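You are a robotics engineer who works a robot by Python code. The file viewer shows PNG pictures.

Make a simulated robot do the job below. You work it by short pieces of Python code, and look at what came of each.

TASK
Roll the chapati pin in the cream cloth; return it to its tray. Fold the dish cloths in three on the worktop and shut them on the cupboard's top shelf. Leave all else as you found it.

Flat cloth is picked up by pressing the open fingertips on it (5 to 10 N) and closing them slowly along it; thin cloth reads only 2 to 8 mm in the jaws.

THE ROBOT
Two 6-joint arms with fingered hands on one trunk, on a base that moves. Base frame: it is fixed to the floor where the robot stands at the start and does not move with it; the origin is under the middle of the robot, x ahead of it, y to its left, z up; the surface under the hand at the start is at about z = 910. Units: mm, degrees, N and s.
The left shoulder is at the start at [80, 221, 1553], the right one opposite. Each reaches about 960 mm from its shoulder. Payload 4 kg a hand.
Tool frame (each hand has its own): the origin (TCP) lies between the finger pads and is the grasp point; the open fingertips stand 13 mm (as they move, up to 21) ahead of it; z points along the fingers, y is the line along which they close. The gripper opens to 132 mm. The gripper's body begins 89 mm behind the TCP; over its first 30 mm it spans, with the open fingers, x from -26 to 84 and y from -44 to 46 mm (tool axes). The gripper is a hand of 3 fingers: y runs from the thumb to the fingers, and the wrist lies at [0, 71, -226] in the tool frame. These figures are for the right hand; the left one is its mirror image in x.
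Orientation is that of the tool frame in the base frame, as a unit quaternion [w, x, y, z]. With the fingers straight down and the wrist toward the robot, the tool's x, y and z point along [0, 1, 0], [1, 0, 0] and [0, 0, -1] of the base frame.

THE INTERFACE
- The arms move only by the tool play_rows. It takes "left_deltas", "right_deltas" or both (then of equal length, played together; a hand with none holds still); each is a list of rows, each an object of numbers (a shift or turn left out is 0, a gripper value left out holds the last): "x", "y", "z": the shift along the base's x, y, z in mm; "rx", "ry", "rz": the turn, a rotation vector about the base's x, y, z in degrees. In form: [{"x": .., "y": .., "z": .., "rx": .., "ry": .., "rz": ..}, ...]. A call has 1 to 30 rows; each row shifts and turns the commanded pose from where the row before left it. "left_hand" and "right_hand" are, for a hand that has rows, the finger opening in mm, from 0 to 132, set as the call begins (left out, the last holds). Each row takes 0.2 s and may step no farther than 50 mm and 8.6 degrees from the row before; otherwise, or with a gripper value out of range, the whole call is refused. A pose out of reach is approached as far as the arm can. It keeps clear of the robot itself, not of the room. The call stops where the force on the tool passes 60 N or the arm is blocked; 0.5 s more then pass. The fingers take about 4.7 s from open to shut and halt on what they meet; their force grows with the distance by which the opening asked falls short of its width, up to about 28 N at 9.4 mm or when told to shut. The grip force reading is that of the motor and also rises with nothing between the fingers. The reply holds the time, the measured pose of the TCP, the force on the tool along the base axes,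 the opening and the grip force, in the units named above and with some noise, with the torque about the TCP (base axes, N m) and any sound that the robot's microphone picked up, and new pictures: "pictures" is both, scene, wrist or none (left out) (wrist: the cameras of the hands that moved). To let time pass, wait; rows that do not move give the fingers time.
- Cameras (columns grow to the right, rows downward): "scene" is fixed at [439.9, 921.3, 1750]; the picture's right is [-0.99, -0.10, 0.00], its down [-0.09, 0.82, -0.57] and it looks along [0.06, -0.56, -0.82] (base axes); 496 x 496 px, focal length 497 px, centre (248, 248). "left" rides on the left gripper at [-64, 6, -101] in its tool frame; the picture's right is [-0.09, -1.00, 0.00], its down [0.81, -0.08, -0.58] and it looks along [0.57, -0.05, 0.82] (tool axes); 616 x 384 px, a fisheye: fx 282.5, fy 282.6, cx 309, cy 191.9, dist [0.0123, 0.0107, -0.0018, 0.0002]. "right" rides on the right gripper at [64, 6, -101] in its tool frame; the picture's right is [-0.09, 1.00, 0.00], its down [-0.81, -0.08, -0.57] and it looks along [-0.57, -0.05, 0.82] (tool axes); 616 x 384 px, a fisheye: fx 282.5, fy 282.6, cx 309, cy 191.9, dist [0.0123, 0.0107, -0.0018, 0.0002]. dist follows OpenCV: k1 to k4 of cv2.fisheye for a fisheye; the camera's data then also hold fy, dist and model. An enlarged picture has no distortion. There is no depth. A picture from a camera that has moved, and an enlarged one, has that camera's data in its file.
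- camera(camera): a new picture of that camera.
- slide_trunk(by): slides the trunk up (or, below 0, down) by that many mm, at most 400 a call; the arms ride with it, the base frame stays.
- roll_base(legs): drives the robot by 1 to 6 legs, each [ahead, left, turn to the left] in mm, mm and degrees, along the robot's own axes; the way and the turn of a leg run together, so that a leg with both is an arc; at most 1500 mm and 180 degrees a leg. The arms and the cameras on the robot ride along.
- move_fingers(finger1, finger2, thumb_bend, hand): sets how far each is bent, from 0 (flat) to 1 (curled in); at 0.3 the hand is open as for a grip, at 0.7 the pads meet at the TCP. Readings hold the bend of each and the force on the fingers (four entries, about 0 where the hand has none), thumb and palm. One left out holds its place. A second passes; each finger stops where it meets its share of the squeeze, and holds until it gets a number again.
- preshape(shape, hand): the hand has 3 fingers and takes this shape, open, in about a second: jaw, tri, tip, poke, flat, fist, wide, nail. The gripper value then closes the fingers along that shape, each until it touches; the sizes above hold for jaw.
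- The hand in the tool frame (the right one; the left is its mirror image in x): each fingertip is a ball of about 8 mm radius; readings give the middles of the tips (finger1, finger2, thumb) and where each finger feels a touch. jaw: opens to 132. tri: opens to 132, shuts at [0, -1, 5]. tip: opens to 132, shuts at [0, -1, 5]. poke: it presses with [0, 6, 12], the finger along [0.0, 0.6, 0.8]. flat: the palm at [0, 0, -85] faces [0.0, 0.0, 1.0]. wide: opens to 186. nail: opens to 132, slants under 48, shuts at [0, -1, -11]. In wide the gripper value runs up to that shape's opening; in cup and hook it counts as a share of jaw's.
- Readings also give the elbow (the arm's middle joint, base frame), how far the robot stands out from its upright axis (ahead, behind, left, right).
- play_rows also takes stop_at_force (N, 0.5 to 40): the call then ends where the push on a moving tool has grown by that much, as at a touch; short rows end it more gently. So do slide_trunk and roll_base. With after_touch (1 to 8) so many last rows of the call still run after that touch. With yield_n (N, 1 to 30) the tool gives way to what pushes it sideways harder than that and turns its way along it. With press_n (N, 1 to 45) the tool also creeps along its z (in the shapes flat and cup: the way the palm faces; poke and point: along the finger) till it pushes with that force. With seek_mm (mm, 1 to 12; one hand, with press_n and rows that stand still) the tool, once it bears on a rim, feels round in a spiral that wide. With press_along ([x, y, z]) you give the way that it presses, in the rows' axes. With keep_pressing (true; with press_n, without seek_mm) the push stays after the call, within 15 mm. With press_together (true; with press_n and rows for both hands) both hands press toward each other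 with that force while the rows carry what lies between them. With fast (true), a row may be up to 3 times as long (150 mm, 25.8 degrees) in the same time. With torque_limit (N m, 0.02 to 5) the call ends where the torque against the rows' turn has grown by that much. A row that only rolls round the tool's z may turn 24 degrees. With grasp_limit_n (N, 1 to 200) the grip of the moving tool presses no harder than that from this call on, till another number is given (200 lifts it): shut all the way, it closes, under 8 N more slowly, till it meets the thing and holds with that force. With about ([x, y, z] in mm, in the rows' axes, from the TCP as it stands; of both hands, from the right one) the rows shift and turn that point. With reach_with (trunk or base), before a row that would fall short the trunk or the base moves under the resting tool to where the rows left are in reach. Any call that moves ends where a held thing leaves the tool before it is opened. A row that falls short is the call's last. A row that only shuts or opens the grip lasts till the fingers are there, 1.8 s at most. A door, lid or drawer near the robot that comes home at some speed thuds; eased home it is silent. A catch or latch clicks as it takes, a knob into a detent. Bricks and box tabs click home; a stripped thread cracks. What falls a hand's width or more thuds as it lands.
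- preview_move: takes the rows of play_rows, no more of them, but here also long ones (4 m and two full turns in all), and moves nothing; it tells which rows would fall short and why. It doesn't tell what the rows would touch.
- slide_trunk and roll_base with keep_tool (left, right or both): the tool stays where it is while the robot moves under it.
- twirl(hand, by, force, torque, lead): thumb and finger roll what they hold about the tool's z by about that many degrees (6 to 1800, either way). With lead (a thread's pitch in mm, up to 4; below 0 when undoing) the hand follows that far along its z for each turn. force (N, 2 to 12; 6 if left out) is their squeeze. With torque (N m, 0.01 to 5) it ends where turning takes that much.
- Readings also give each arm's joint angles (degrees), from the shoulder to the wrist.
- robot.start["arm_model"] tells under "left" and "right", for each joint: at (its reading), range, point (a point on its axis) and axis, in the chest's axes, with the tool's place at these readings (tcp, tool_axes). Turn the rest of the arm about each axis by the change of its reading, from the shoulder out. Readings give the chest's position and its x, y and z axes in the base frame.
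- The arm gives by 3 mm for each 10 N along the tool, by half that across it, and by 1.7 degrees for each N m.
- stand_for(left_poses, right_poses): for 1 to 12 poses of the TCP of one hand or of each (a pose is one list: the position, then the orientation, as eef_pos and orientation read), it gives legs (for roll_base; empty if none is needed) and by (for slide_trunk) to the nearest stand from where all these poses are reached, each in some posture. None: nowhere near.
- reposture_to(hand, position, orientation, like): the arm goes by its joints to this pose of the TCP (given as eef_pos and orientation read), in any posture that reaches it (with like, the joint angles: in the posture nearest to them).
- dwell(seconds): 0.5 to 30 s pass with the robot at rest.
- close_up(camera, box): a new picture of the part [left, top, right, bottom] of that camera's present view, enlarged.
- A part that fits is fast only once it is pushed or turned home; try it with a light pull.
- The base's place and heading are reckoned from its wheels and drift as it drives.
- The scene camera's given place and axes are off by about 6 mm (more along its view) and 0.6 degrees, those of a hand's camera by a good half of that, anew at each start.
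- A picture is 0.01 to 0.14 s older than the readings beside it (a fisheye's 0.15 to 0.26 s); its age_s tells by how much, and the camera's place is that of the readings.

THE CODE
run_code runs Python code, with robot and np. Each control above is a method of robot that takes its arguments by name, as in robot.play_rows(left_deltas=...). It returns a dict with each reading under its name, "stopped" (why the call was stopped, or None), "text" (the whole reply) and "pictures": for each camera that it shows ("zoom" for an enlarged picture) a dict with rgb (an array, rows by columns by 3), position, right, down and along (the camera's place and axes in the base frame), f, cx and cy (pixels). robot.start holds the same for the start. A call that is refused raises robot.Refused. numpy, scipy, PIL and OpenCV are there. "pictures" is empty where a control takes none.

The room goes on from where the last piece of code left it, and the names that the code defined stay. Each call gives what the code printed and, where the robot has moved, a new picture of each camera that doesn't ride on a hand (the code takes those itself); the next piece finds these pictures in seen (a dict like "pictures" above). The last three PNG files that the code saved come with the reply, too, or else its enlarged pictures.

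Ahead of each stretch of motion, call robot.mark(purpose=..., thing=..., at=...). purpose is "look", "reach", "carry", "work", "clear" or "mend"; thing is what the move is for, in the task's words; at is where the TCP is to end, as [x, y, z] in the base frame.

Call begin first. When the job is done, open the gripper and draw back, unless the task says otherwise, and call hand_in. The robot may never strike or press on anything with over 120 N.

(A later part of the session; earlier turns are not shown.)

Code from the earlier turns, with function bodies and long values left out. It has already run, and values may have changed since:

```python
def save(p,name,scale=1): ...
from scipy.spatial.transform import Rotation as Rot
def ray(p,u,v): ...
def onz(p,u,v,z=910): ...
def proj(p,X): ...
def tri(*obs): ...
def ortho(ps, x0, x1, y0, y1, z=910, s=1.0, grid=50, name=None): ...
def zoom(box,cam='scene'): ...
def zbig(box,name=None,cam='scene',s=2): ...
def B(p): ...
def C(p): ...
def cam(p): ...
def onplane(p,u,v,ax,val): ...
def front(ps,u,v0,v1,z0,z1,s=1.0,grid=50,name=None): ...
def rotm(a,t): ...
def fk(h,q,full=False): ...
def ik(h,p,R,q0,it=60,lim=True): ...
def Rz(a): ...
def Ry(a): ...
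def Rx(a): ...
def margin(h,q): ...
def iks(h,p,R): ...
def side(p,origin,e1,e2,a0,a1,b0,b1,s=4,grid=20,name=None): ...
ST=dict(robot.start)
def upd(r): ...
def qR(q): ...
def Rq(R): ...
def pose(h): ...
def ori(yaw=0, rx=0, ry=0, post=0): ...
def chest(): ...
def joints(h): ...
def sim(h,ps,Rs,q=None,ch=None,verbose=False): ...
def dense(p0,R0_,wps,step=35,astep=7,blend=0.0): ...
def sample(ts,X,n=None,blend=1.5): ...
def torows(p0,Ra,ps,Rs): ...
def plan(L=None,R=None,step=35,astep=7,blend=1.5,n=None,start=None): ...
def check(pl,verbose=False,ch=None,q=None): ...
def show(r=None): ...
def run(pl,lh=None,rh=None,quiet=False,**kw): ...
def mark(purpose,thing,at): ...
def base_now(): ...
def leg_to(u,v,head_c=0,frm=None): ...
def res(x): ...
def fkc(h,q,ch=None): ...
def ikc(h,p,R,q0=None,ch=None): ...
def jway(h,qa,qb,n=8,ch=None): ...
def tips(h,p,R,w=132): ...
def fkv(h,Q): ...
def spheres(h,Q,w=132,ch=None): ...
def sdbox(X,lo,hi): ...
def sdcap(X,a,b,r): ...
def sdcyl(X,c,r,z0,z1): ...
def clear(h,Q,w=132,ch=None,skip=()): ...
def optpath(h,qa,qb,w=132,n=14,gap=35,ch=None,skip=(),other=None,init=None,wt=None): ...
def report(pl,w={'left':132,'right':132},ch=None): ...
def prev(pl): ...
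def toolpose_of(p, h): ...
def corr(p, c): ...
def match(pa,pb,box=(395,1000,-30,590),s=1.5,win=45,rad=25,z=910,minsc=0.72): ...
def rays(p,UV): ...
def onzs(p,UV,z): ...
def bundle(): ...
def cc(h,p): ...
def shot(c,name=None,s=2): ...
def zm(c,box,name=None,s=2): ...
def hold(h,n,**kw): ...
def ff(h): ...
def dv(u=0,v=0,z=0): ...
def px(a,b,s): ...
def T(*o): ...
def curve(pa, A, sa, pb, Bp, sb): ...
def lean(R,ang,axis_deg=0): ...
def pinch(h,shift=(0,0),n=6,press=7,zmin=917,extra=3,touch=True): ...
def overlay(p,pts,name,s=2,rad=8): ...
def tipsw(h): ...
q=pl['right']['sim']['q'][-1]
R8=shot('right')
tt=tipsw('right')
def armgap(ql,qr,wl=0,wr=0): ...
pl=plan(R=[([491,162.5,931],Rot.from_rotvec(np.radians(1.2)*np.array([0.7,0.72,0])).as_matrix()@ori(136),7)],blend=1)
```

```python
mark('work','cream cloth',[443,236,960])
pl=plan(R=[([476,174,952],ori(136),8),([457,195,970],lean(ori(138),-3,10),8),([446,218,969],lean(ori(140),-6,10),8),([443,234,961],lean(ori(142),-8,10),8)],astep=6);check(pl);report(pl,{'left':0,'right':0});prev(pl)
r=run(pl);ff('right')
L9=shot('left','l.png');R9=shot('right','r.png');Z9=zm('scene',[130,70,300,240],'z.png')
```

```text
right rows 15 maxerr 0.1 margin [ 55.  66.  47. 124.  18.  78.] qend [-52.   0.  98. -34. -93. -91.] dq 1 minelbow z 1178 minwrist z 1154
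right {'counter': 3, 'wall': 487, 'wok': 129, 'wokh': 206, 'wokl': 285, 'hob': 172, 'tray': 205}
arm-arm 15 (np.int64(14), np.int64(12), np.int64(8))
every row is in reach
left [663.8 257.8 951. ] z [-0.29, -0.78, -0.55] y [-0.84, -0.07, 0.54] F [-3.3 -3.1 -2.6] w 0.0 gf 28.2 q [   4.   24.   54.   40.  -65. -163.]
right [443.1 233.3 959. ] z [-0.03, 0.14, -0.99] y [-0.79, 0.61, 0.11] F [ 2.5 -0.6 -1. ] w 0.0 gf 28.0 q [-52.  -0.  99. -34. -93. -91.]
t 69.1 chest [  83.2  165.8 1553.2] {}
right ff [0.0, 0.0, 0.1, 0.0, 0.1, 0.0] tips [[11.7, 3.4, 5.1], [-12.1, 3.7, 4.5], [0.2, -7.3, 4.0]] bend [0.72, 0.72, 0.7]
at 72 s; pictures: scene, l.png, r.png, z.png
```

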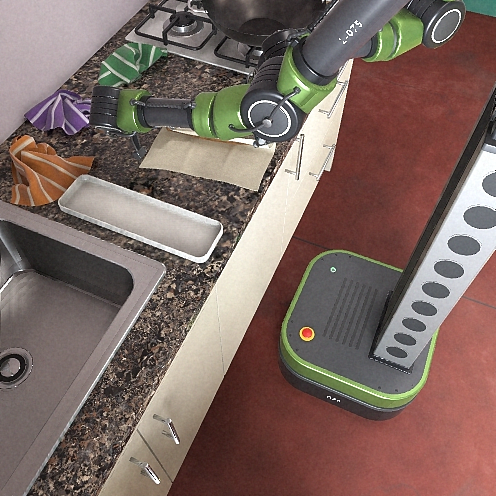

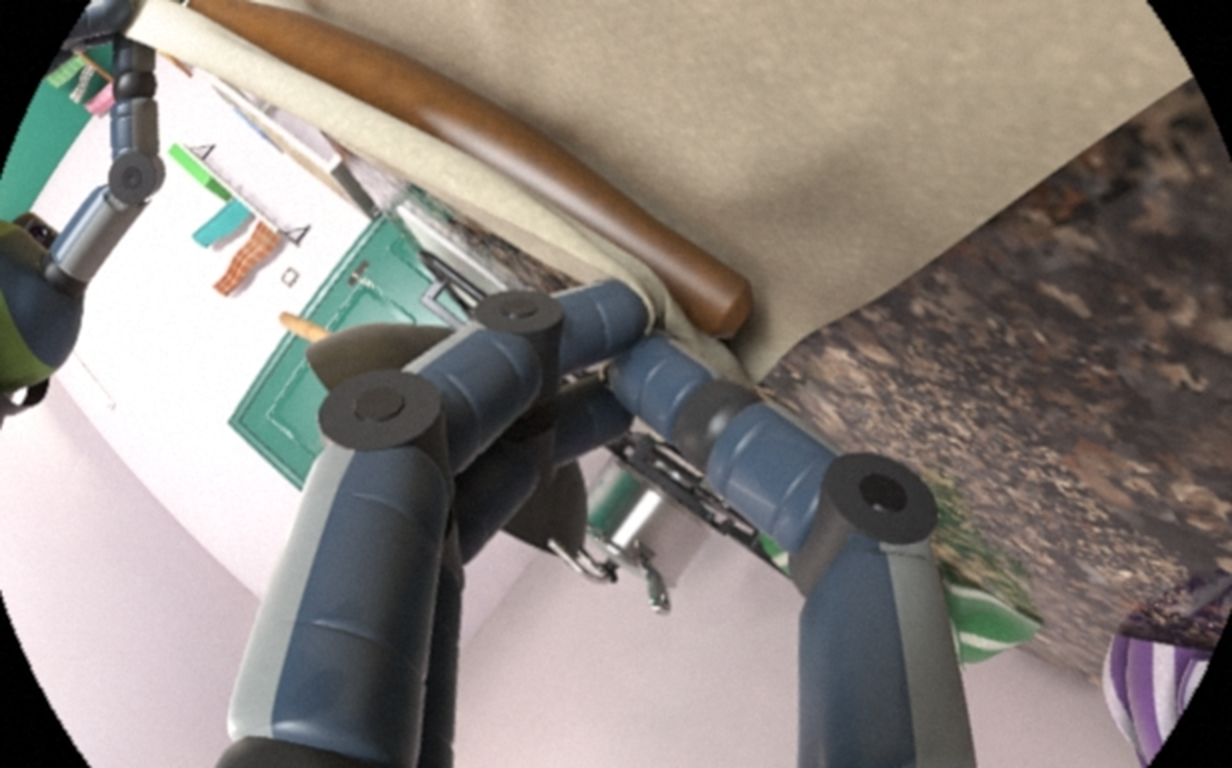

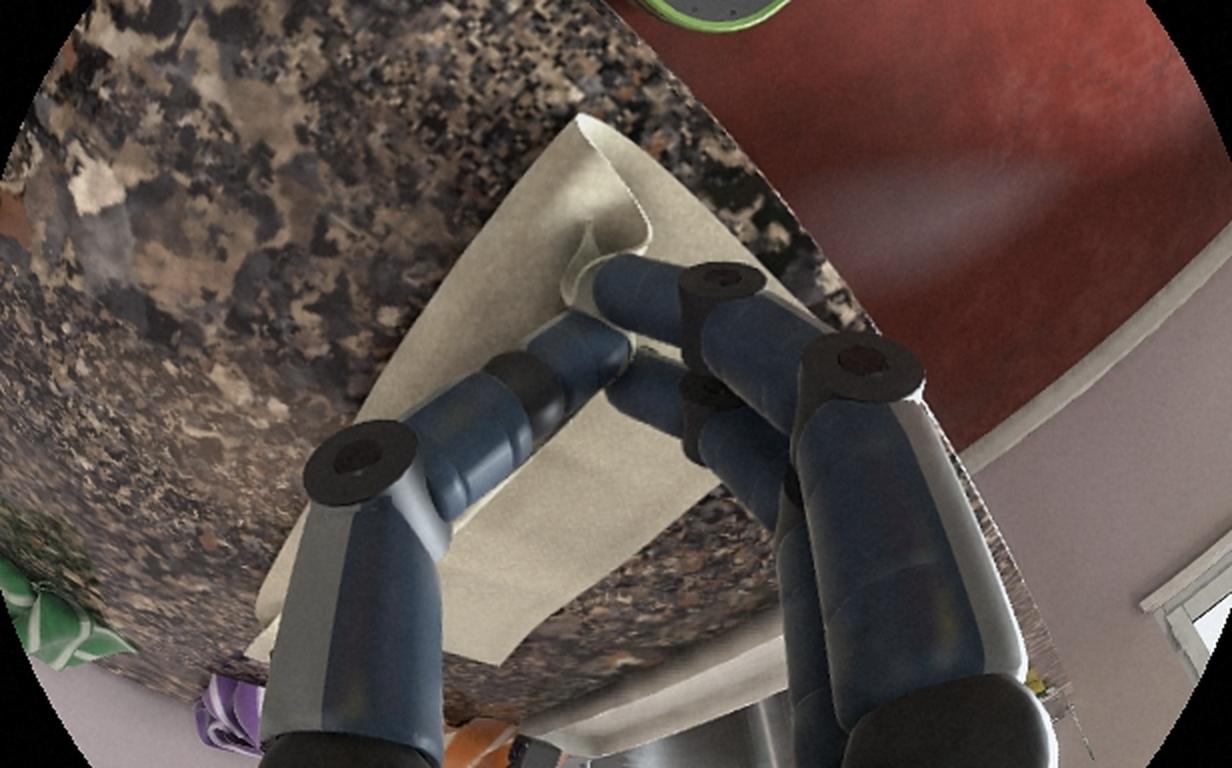

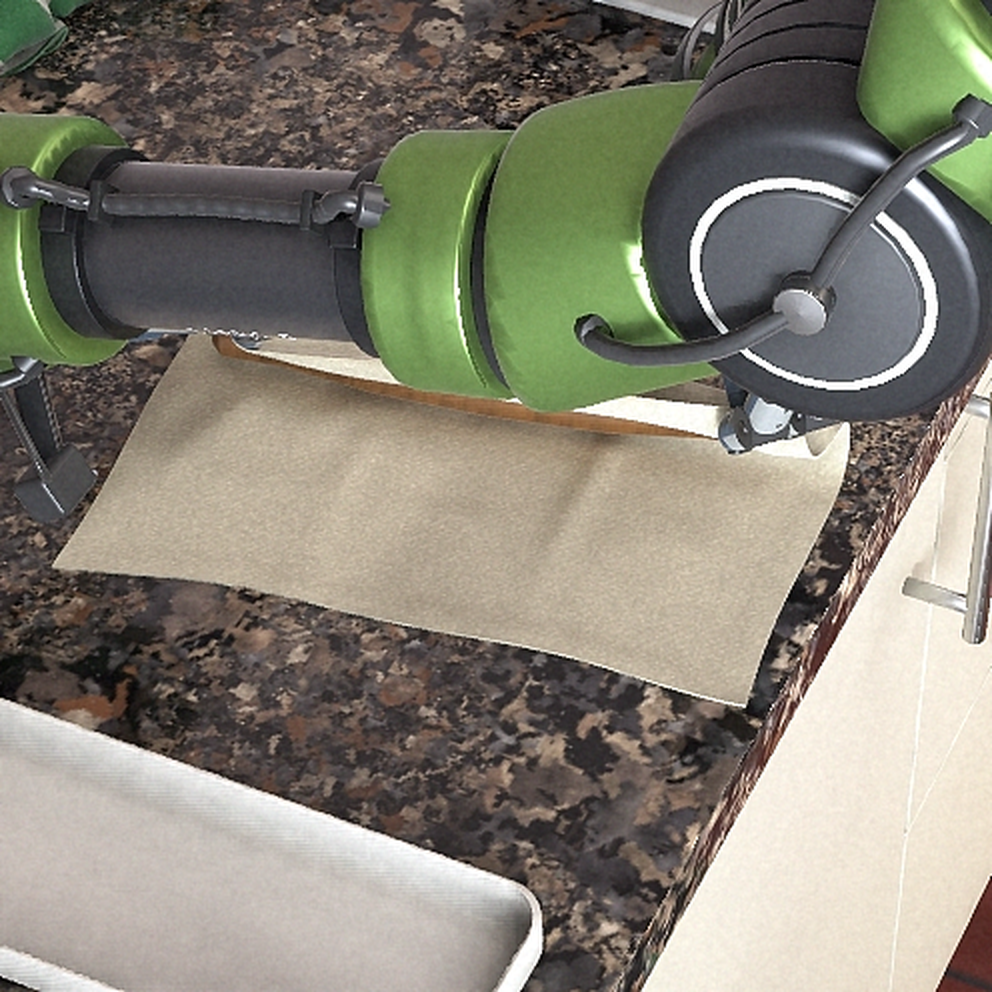

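```python
mark('work','cream cloth',[659,285,950])
pl=plan(L=[([659,285,950],None,6)],R=[([442,263,954],lean(ori(146),-12,10),6)],astep=6);check(pl);report(pl,{'left':0,'right':0});prev(pl)
r=run(pl)
L9=shot('left','l.png');R9=shot('right','r.png');Z9=zm('scene',[130,70,300,240],'z.png')
```

```text
left rows 7 maxerr 0.1 margin [ 99.  90.  50. 124.  49.   6.] qend [   8.   24.   53.   40.  -66. -166.] dq 1 minelbow z 1228 minwrist z 1113
right rows 7 maxerr 0.0 margin [ 54.  66.  49. 130.  22.  81.] qend [-53.   1.  96. -31. -88. -91.] dq 1 minelbow z 1178 minwrist z 1185
left {'counter': 24, 'wall': 274, 'wok': 232, 'wokh': 492, 'wokl': 296, 'hob': 283, 'tray': 44}
right {'counter': 29, 'wall': 525, 'wok': 189, 'wokh': 209, 'wokl': 345, 'hob': 231, 'tray': 175}
arm-arm 17 (np.int64(1), np.int64(12), np.int64(8))
every row is in reach
left [658.9 284.1 950.2] z [-0.29, -0.78, -0.55] y [-0.84, -0.07, 0.54] F [-1.5 -2.5 -2.5] w 0.0 gf 28.0 q [   8.   23.   54.   40.  -67. -165.]
right [441.8 262.9 954.8] z [-0.03, 0.21, -0.98] y [-0.83, 0.54, 0.14] F [ 0.3 -1.  -1.2] w 0.0 gf 28.6 q [-53.   0.  97. -32. -88. -91.]
t 75.0 chest [  83.2  166.  1553.2] {}
at 76 s; pictures: scene, l.png, r.png, z.png
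```

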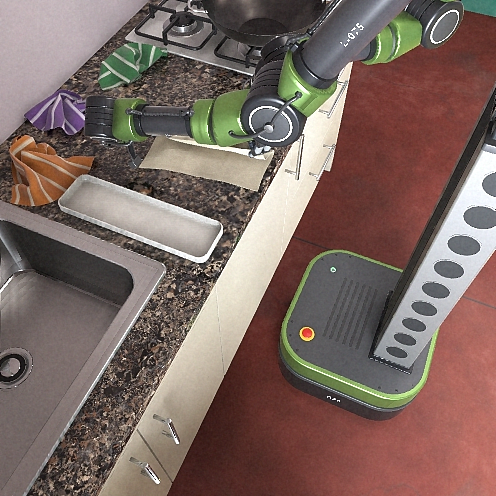

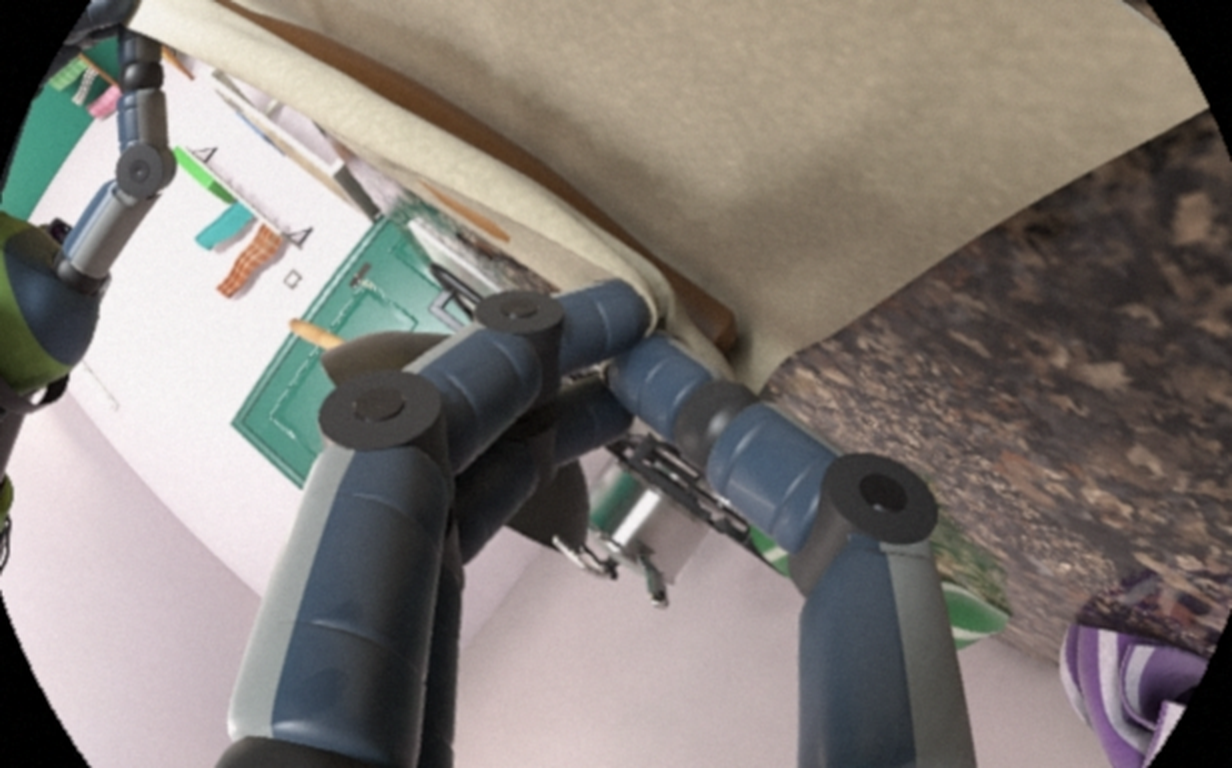

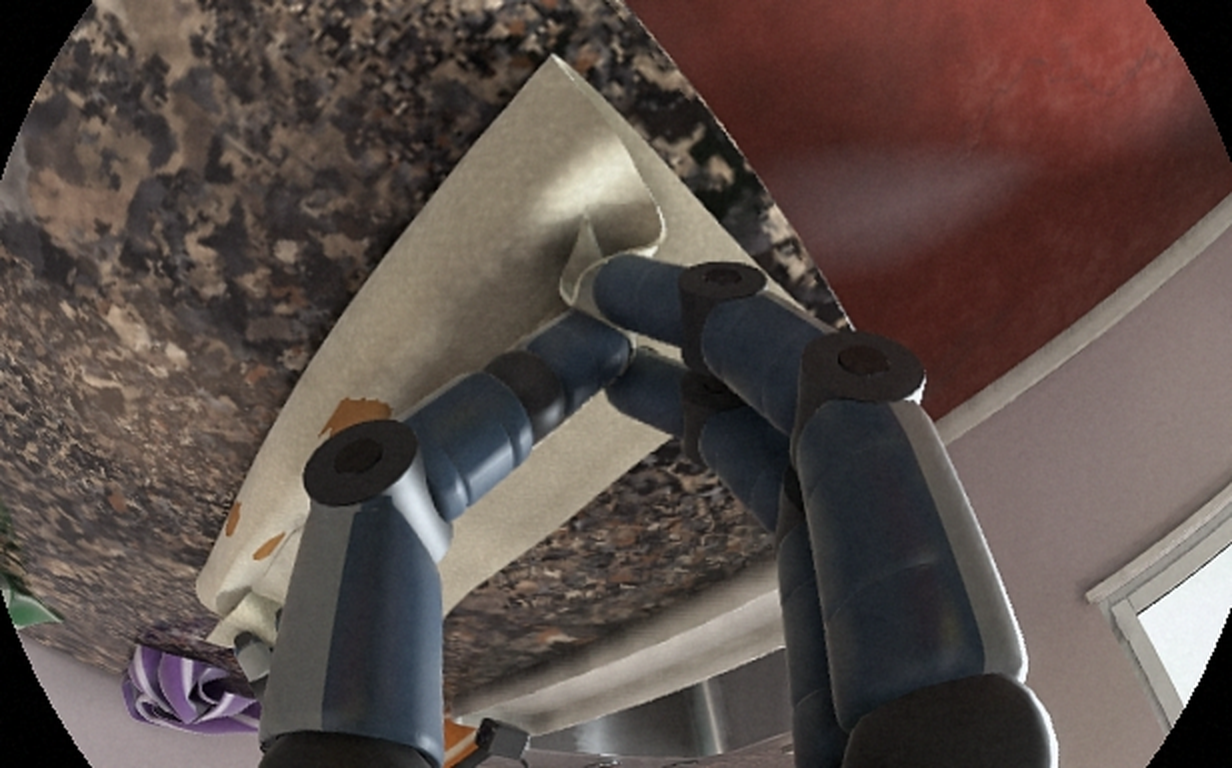

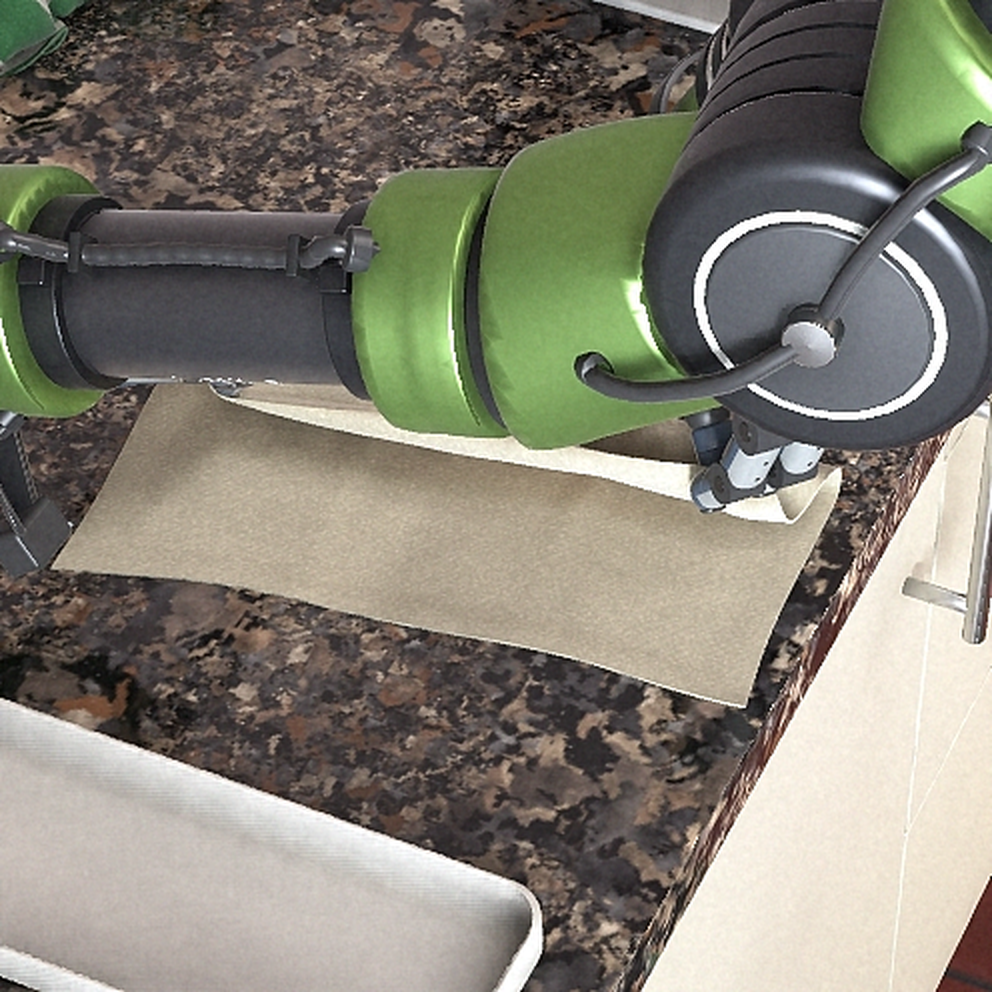

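```python
mark('clear','cream cloth',[659,285,950])
pl=plan(L=[([658,286,948],None,3)],R=[([444,264,947],None,3)],blend=1)
r=run(pl,quiet=True)
r=upd(robot.play_rows(left_deltas=[{}]*6,right_deltas=[{}]*6,left_hand=34,right_hand=34));show(r)
L9=shot('left','l.png');R9=shot('right','r.png');Z9=zm('scene',[130,70,300,240],'z.png')
```

```text
left [658.4 286.2 948.5] z [-0.29, -0.78, -0.55] y [-0.84, -0.07, 0.54] F [-0.8 -2.7 -2.6] w 34.3 gf 0.1 q [   8.   23.   54.   40.  -67. -166.]
right [443.2 263.9 947.2] z [-0.03, 0.21, -0.98] y [-0.83, 0.54, 0.14] F [-0.3 -1.  -0.7] w 34.2 gf 0.1 q [-53.   1.  96. -32. -87. -90.]
t 78.7 chest [  83.2  166.  1553.2] {}
at 79 s; pictures: scene, l.png, r.png, z.png
```

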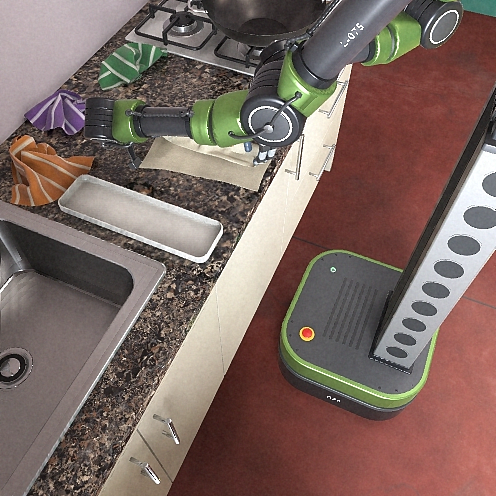

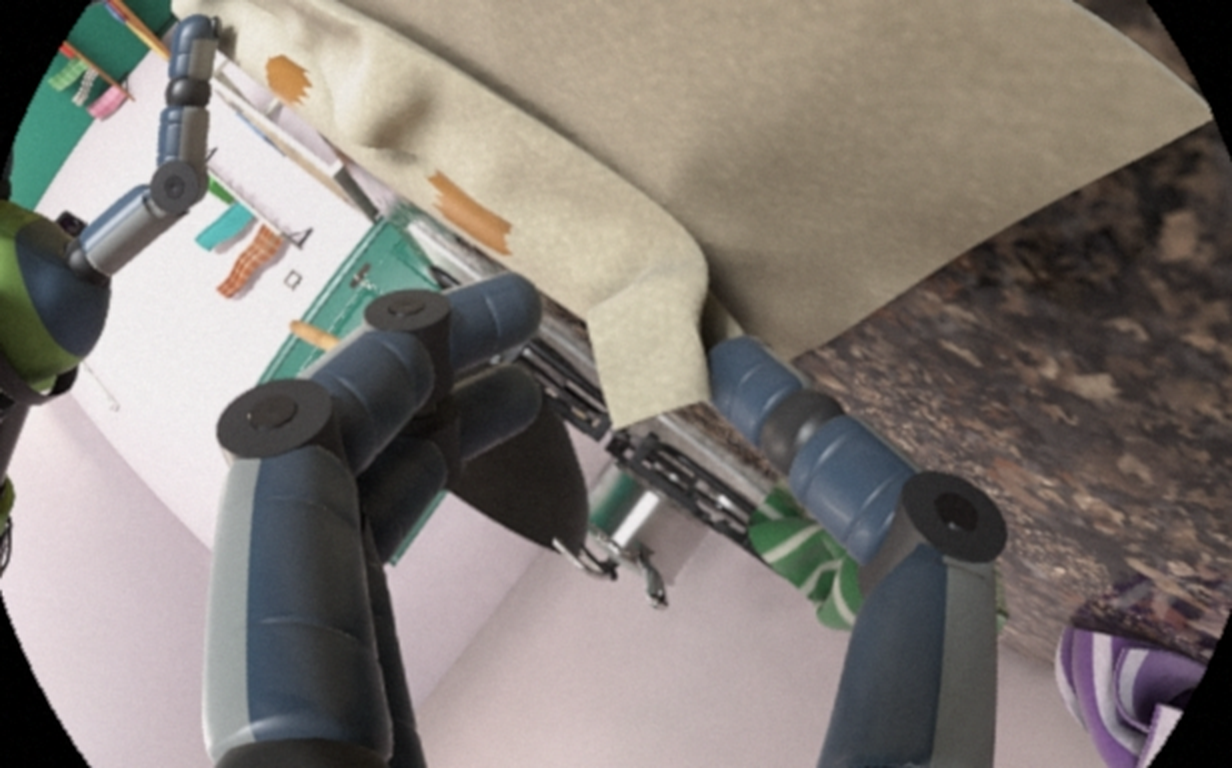

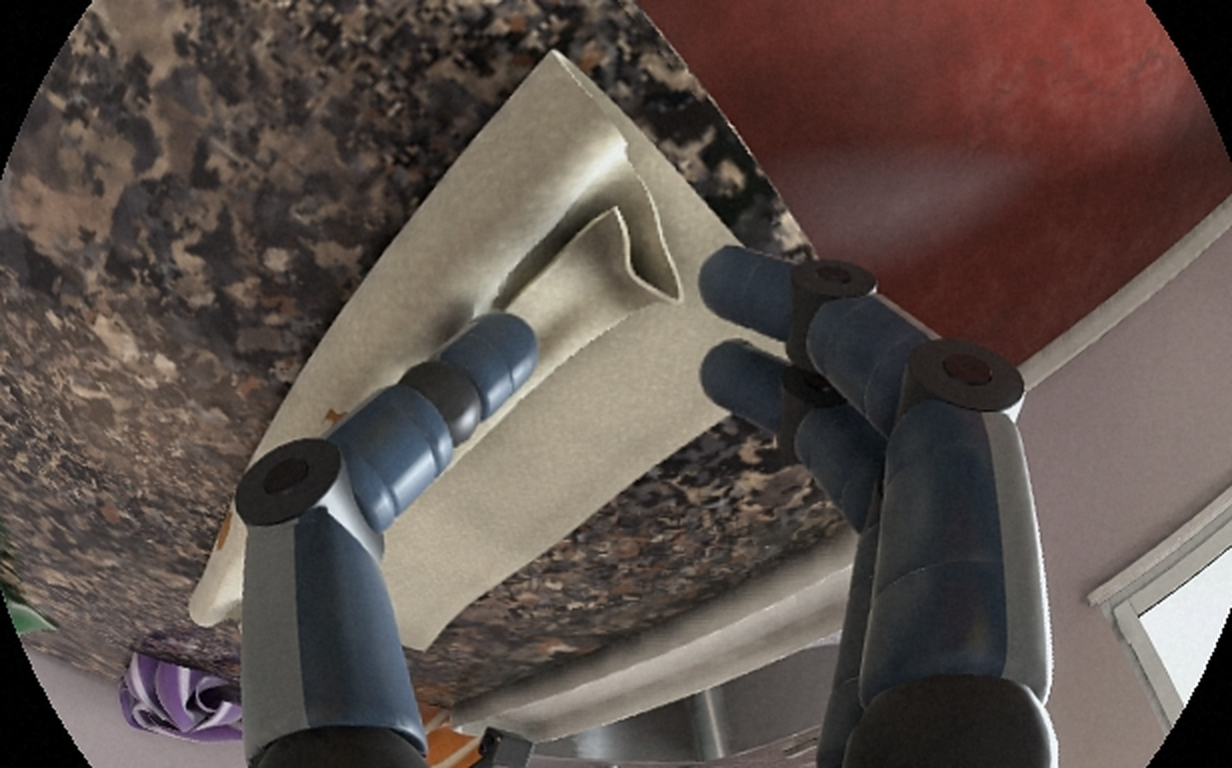

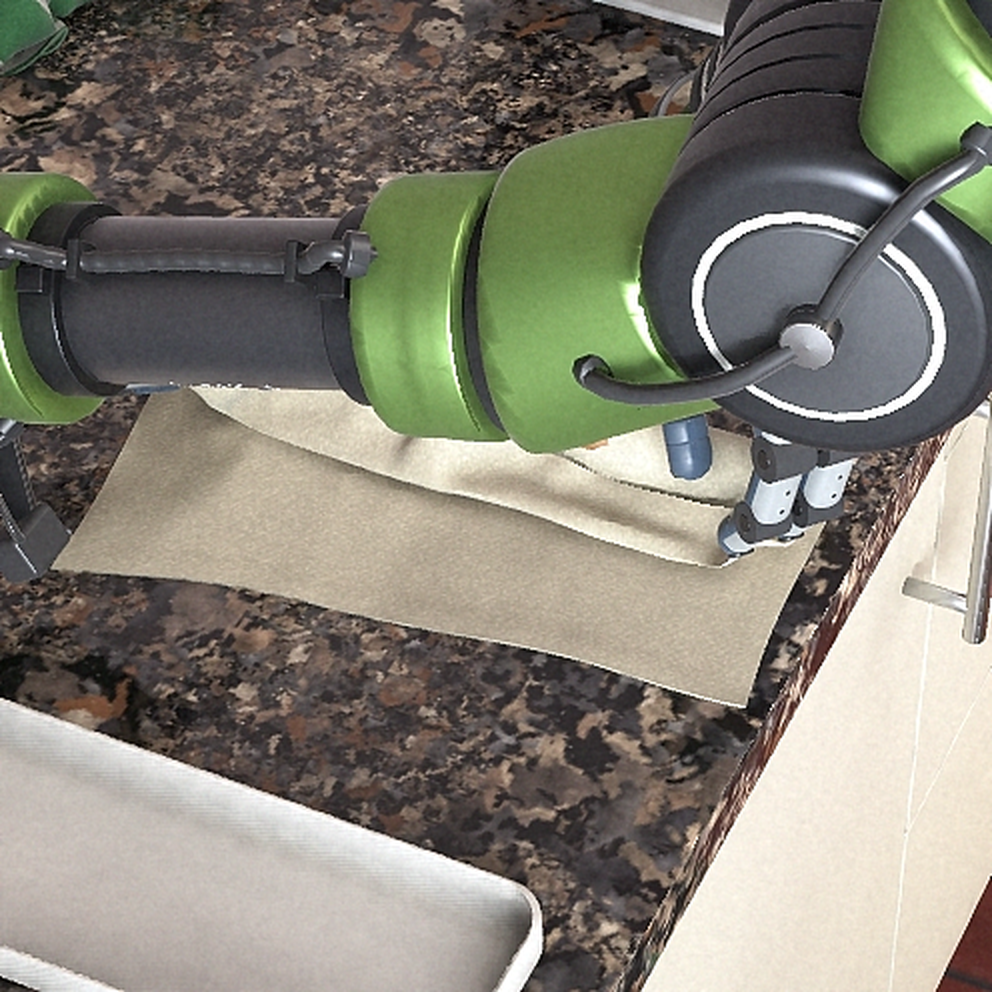

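```python
mark('clear','cream cloth',[335,55,990])
pl=plan(L=[([666,305,975],None,14),([620,315,1010],lean(ori(-125),35,-5),30),([545,280,1005],lean(ori(-82),12,8),30)],
        R=[([441,258,985],None,14),([385,160,1000],ori(138),35),([335,55,990],ori(130),35)],astep=8);check(pl);report(pl,{'left':34,'right':34});prev(pl)
r=run(pl)
L9=shot('left','l.png');R9=shot('right');uv=proj(R9,[[520,240,925]])[0];R9z=zm('right',[uv[0]-90,uv[1]-60,uv[0]+90,min(384,uv[1]+60)],'r.png',1.6);Z9=zm('scene',[150,90,290,230],'z.png')
```

```text
left rows 15 maxerr 5.6 margin [ 89.  70.  45. 124.   0.   6.] qend [ -18.    5.  101.  -28. -115.  -74.] dq 10 minelbow z 1183 minwrist z 1115
right rows 15 maxerr 0.2 margin [ 51.  40.  22. 123.   8.  78.] qend [ -52.  -26.  125.  -40. -104.  -87.] dq 4 minelbow z 1176 minwrist z 1181
left {'counter': 17, 'wall': 275, 'wok': 219, 'wokh': 430, 'wokl': 320, 'hob': 287, 'tray': 42}
right {'counter': 23, 'wall': 525, 'wok': 119, 'wokh': 153, 'wokl': 357, 'hob': 155, 'tray': 165}
arm-arm 20 (np.int64(0), np.int64(12), np.int64(8))
every row is in reach
left [ 546.8  279.8 1004.8] z [0.03, -0.22, -0.98] y [0.11, -0.97, 0.22] F [ 0.3 -1.  -0.8] w 34.3 gf 0.0 q [ -18.    5.  101.  -28. -115.  -75.]
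right [335.8  54.  989.7] z [0.0, -0.0, -1.0] y [-0.64, 0.76, -0.0] F [ 0.   0.3 -0.3] w 34.3 gf 0.1 q [ -52.  -27.  126.  -41. -104.  -86.]
t 82.7 chest [  81.6  164.4 1553.2] {}
at 83 s; pictures: scene, l.png, r.png, z.png
```

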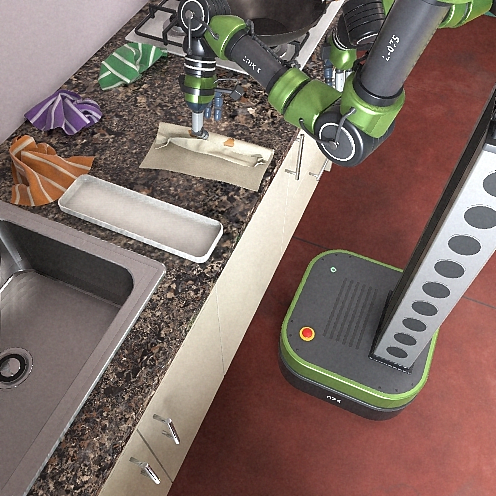

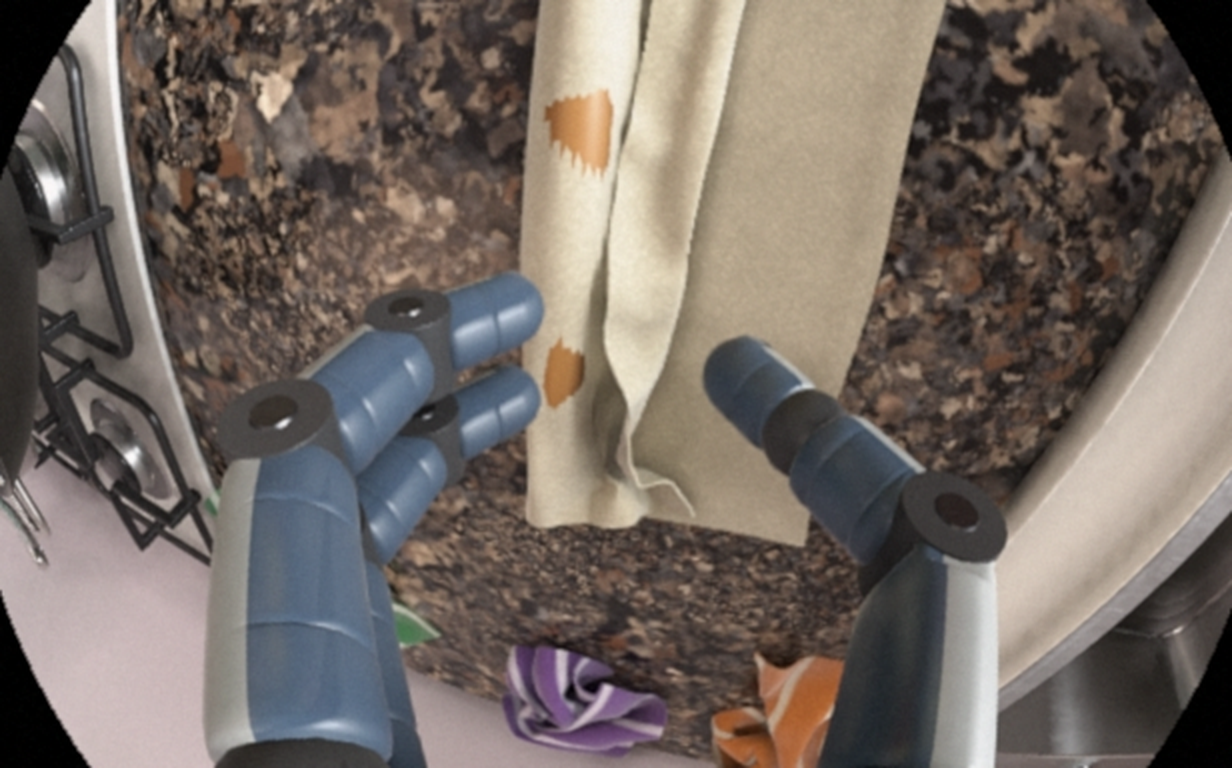

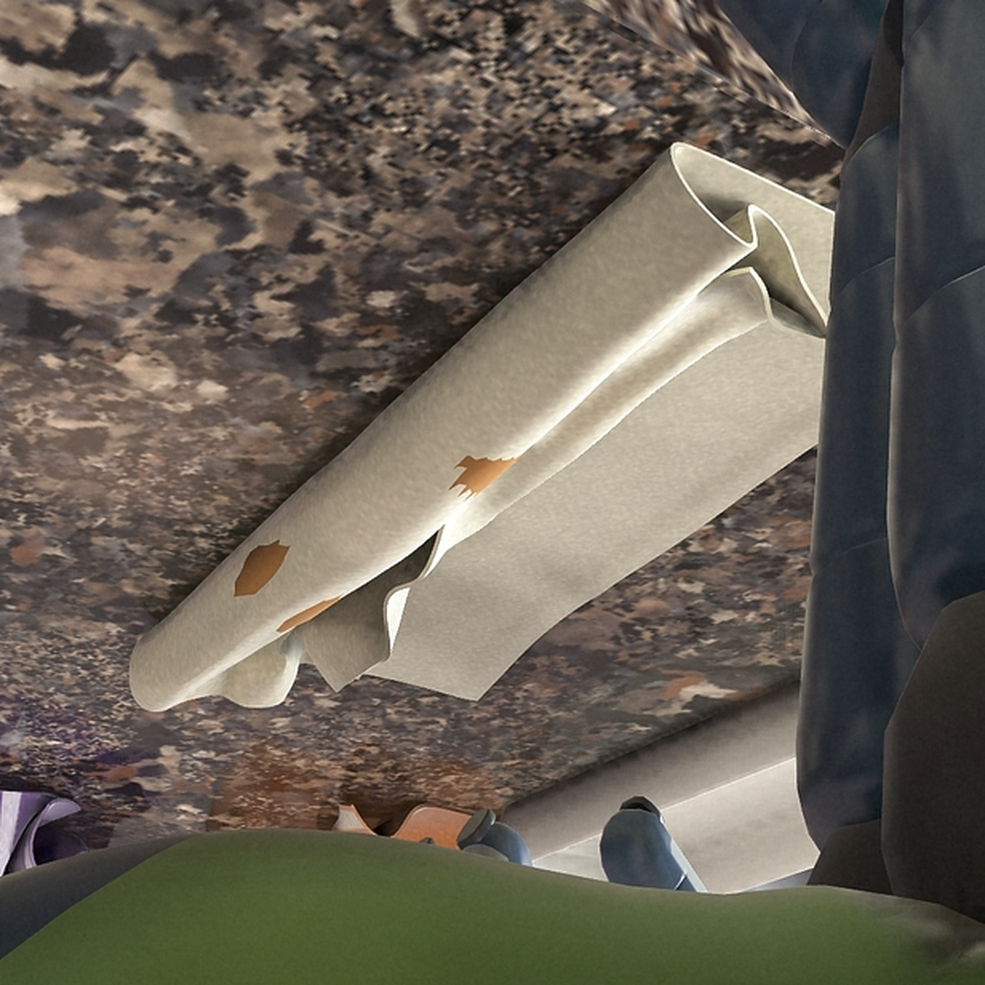

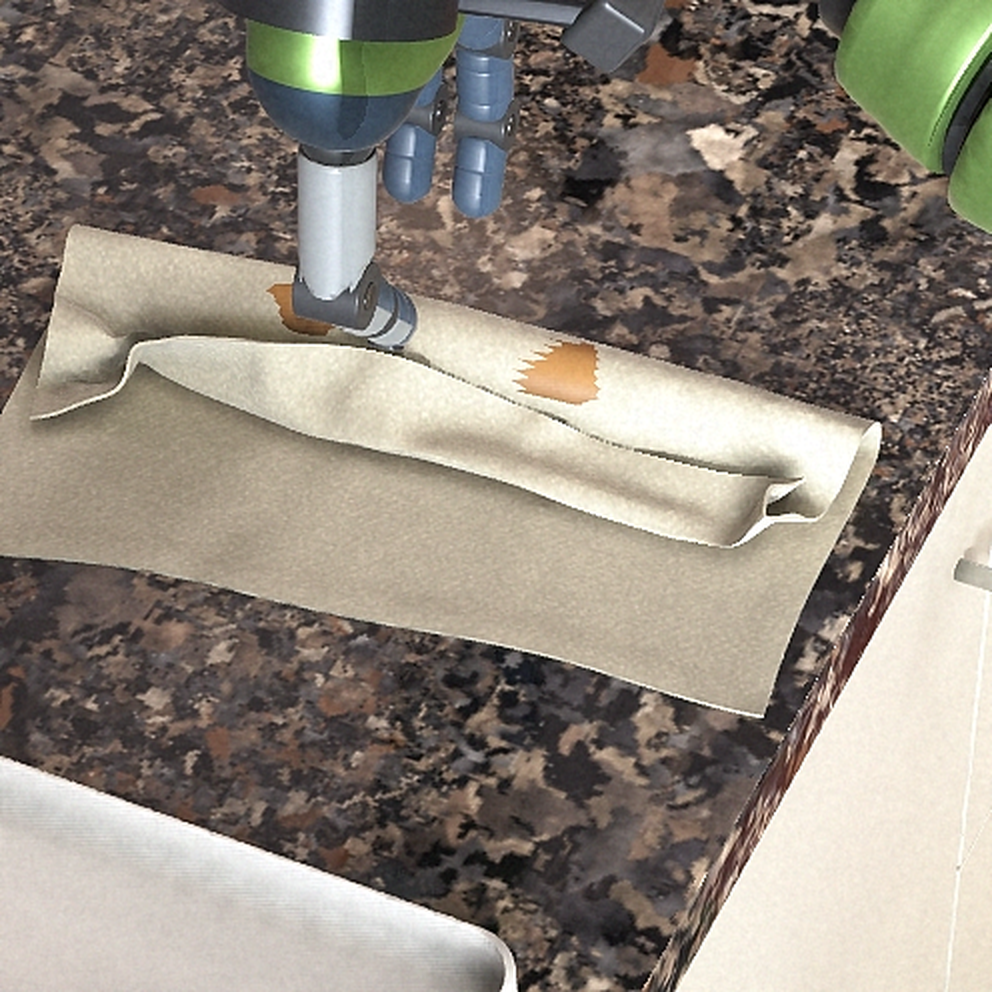

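```python
def curve(pa,A,sa,pb,Bp,sb,fr=None):
    Bp=np.array(Bp,float);tt=np.linspace(0,len(Bp)-1,300);Bd=np.stack([np.interp(tt,np.arange(len(Bp)),Bp[:,i]) for i in(0,1)],-1)
    out=[]
    for a in A:
        rs=[tri((pa,)+px(*a,sa),(pb,)+px(*b,sb)) for b in Bd]
        k=np.argmin([r[1].sum() for r in rs]);out.append(rs[k][0]);print(a,rs[k][0],rs[k][1][0],'' if fr is None else fr(rs[k][0]))
    return np.array(out)
pn=T((Z9,563,372,2),(R9z,482,474,1.6),(L9,585,130,2));print('patch',pn)
print('tail near',onz(Z9,*px(764,716,2),914),'tail far',T((L9,806,545,2),(R9z,476,700,1.6)))
print('far corner',T((L9,694,515,2),(Z9,30,418,2),(R9z,337,691,1.6)))
print('near corner',T((Z9,803,478,2),(R9z,752,267,1.6)))
print('edge')
edgeZ=[(30,418),(110,392),(128,360),(140,343),(200,336),(300,345),(390,350),(440,368),(500,395),(560,420),(620,450),(690,470),(803,478)]
E=curve(L9,[(645,10),(630,100),(615,170),(608,250),(605,320),(612,365),(630,410),(618,450),(640,487)],2,Z9,edgeZ,2)
print('crease')
Cr=curve(L9,[(742,10),(715,120),(700,200),(685,290),(668,355),(645,405)],2,Z9,[(140,360),(200,400),(300,436),(400,455),(520,490),(640,528),(735,547)],2)
ortho([L9],440,740,180,400,z=930,s=3.5,grid=20,name='o.png');
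```

```text
patch (array([513.7, 244.7, 936. ]), array([1.3, 2.4, 1.5]))
tail near [401. 336. 914.] tail far (array([675.9, 382.8, 914.2]), array([0.9, 0.9]))
far corner (array([671.9, 320.9, 921.4]), array([3.5, 2.7, 5.9]))
near corner (array([425.5, 248. , 926.1]), array([0.3, 0.3]))
edge
(645, 10) [473.5 252.6 918. ] 0.1 
(630, 100) [502.4 255.1 923.1] 0.1 
(615, 170) [525.2 256.1 927.7] 0.0 
(608, 250) [549.2 260.9 936.8] 0.2 
(605, 320) [572.1 265.4 940.1] 0.1 
(612, 365) [588.8 271.3 939.9] 0.0 
(630, 410) [601.1 281.8 945.7] 0.0 
(618, 450) [629.  281.3 936.9] 0.0 
(640, 487) [641.6 294.2 940.2] 0.2 
crease
(742, 10) [466.  281.1 916.7] 0.1 
(715, 120) [503.  282.1 917. ] 0.2 
(700, 200) [529.9 284.4 918.3] 0.0 
(685, 290) [563.1 288.1 919.2] 0.1 
(668, 355) [593.1 289.1 916.1] 0.1 
(645, 405) [621.3 286.2 913.7] 0.0
at 83 s; pictures: o.png
```

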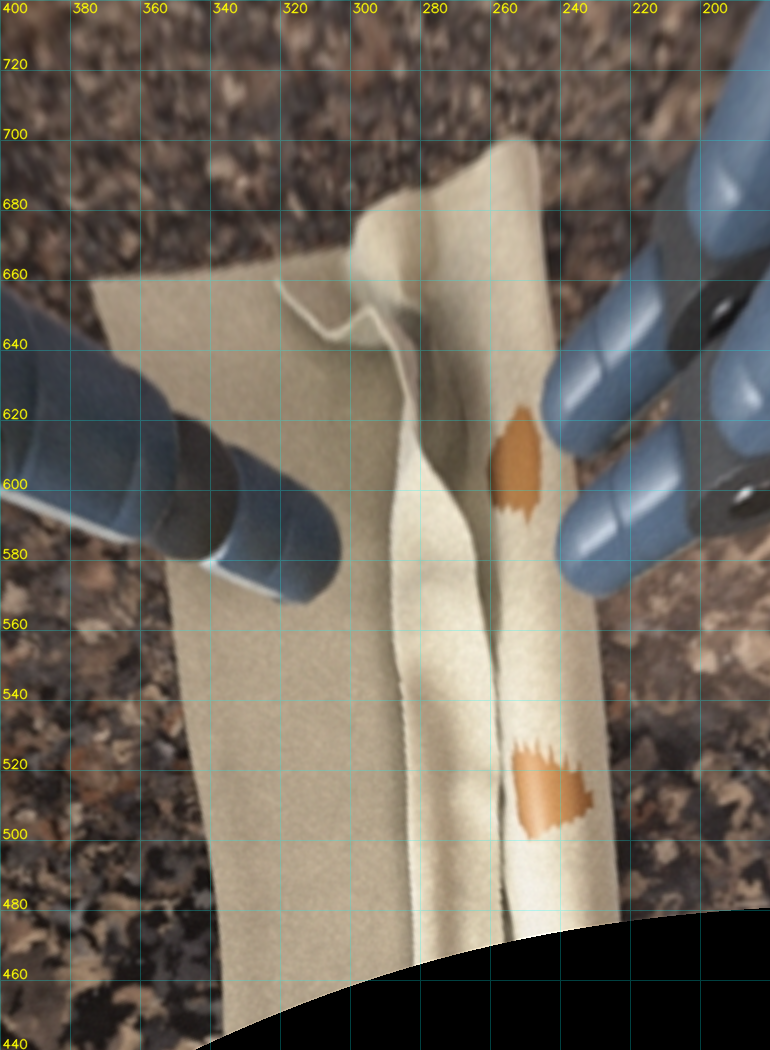

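```python
Rpl=lean(ori(-86),10,6)
mark('mend','cream cloth',[425,268,933])
pl=plan(L=[([640,282,975],Rpl,30),([663,282,955],Rpl,14),([663,283,934],Rpl,8)]);check(pl);prev(pl)
r=run(pl,lh=3)
L10=shot('left','l.png')
pl=plan(L=[([600,282,933.5],None,12),([560,279,933.5],None,12)]);check(pl)
r=run(pl)
Z10=zm('scene',[150,90,290,230],'z.png');R10=zm('right',[uv[0]-90,uv[1]-60,uv[0]+90,min(384,uv[1]+60)],'r.png',1.6)
```

```text
left rows 10 maxerr 0.1 margin [ 90.  72.  48. 135.   1.  96.] qend [-15.  24.  63. -28. -96. -72.] dq 7 minelbow z 1185 minwrist z 1168
every row is in reach
left [663.4 283.8 933.8] z [0.02, -0.17, -0.99] y [0.07, -0.98, 0.17] F [-0.6 -1.3  0. ] w 4.2 gf 0.0 q [-15.  23.  64. -29. -97. -72.]
right [335.4  54.7 989.4] z [0.0, -0.0, -1.0] y [-0.64, 0.76, -0.0] F [-0.  -0.2  0. ] w 34.3 gf 0.0 q [ -52.  -27.  126.  -41. -104.  -86.]
t 85.1 chest [  82.5  164.3 1553.2] {}
left rows 11 maxerr 0.2 margin [ 88.  73.  61. 136.  11.  99.] qend [ -19.    7.   86.  -28. -104.  -72.] dq 3 minelbow z 1186 minwrist z 1168
left [559.8 278.8 933.4] z [0.02, -0.17, -0.99] y [0.07, -0.98, 0.17] F [-0.1 -0.7 -0.2] w 4.2 gf 0.1 q [ -19.    6.   87.  -28. -104.  -71.]
right [335.5  54.9 989.4] z [0.0, -0.0, -1.0] y [-0.64, 0.76, -0.0] F [ 0.1  0.1 -0.5] w 34.3 gf 0.0 q [ -52.  -27.  126.  -41. -104.  -86.]
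t 87.8 chest [  81.8  164.4 1553.2] {}
at 88 s; pictures: scene, l.png, z.png, r.png
```

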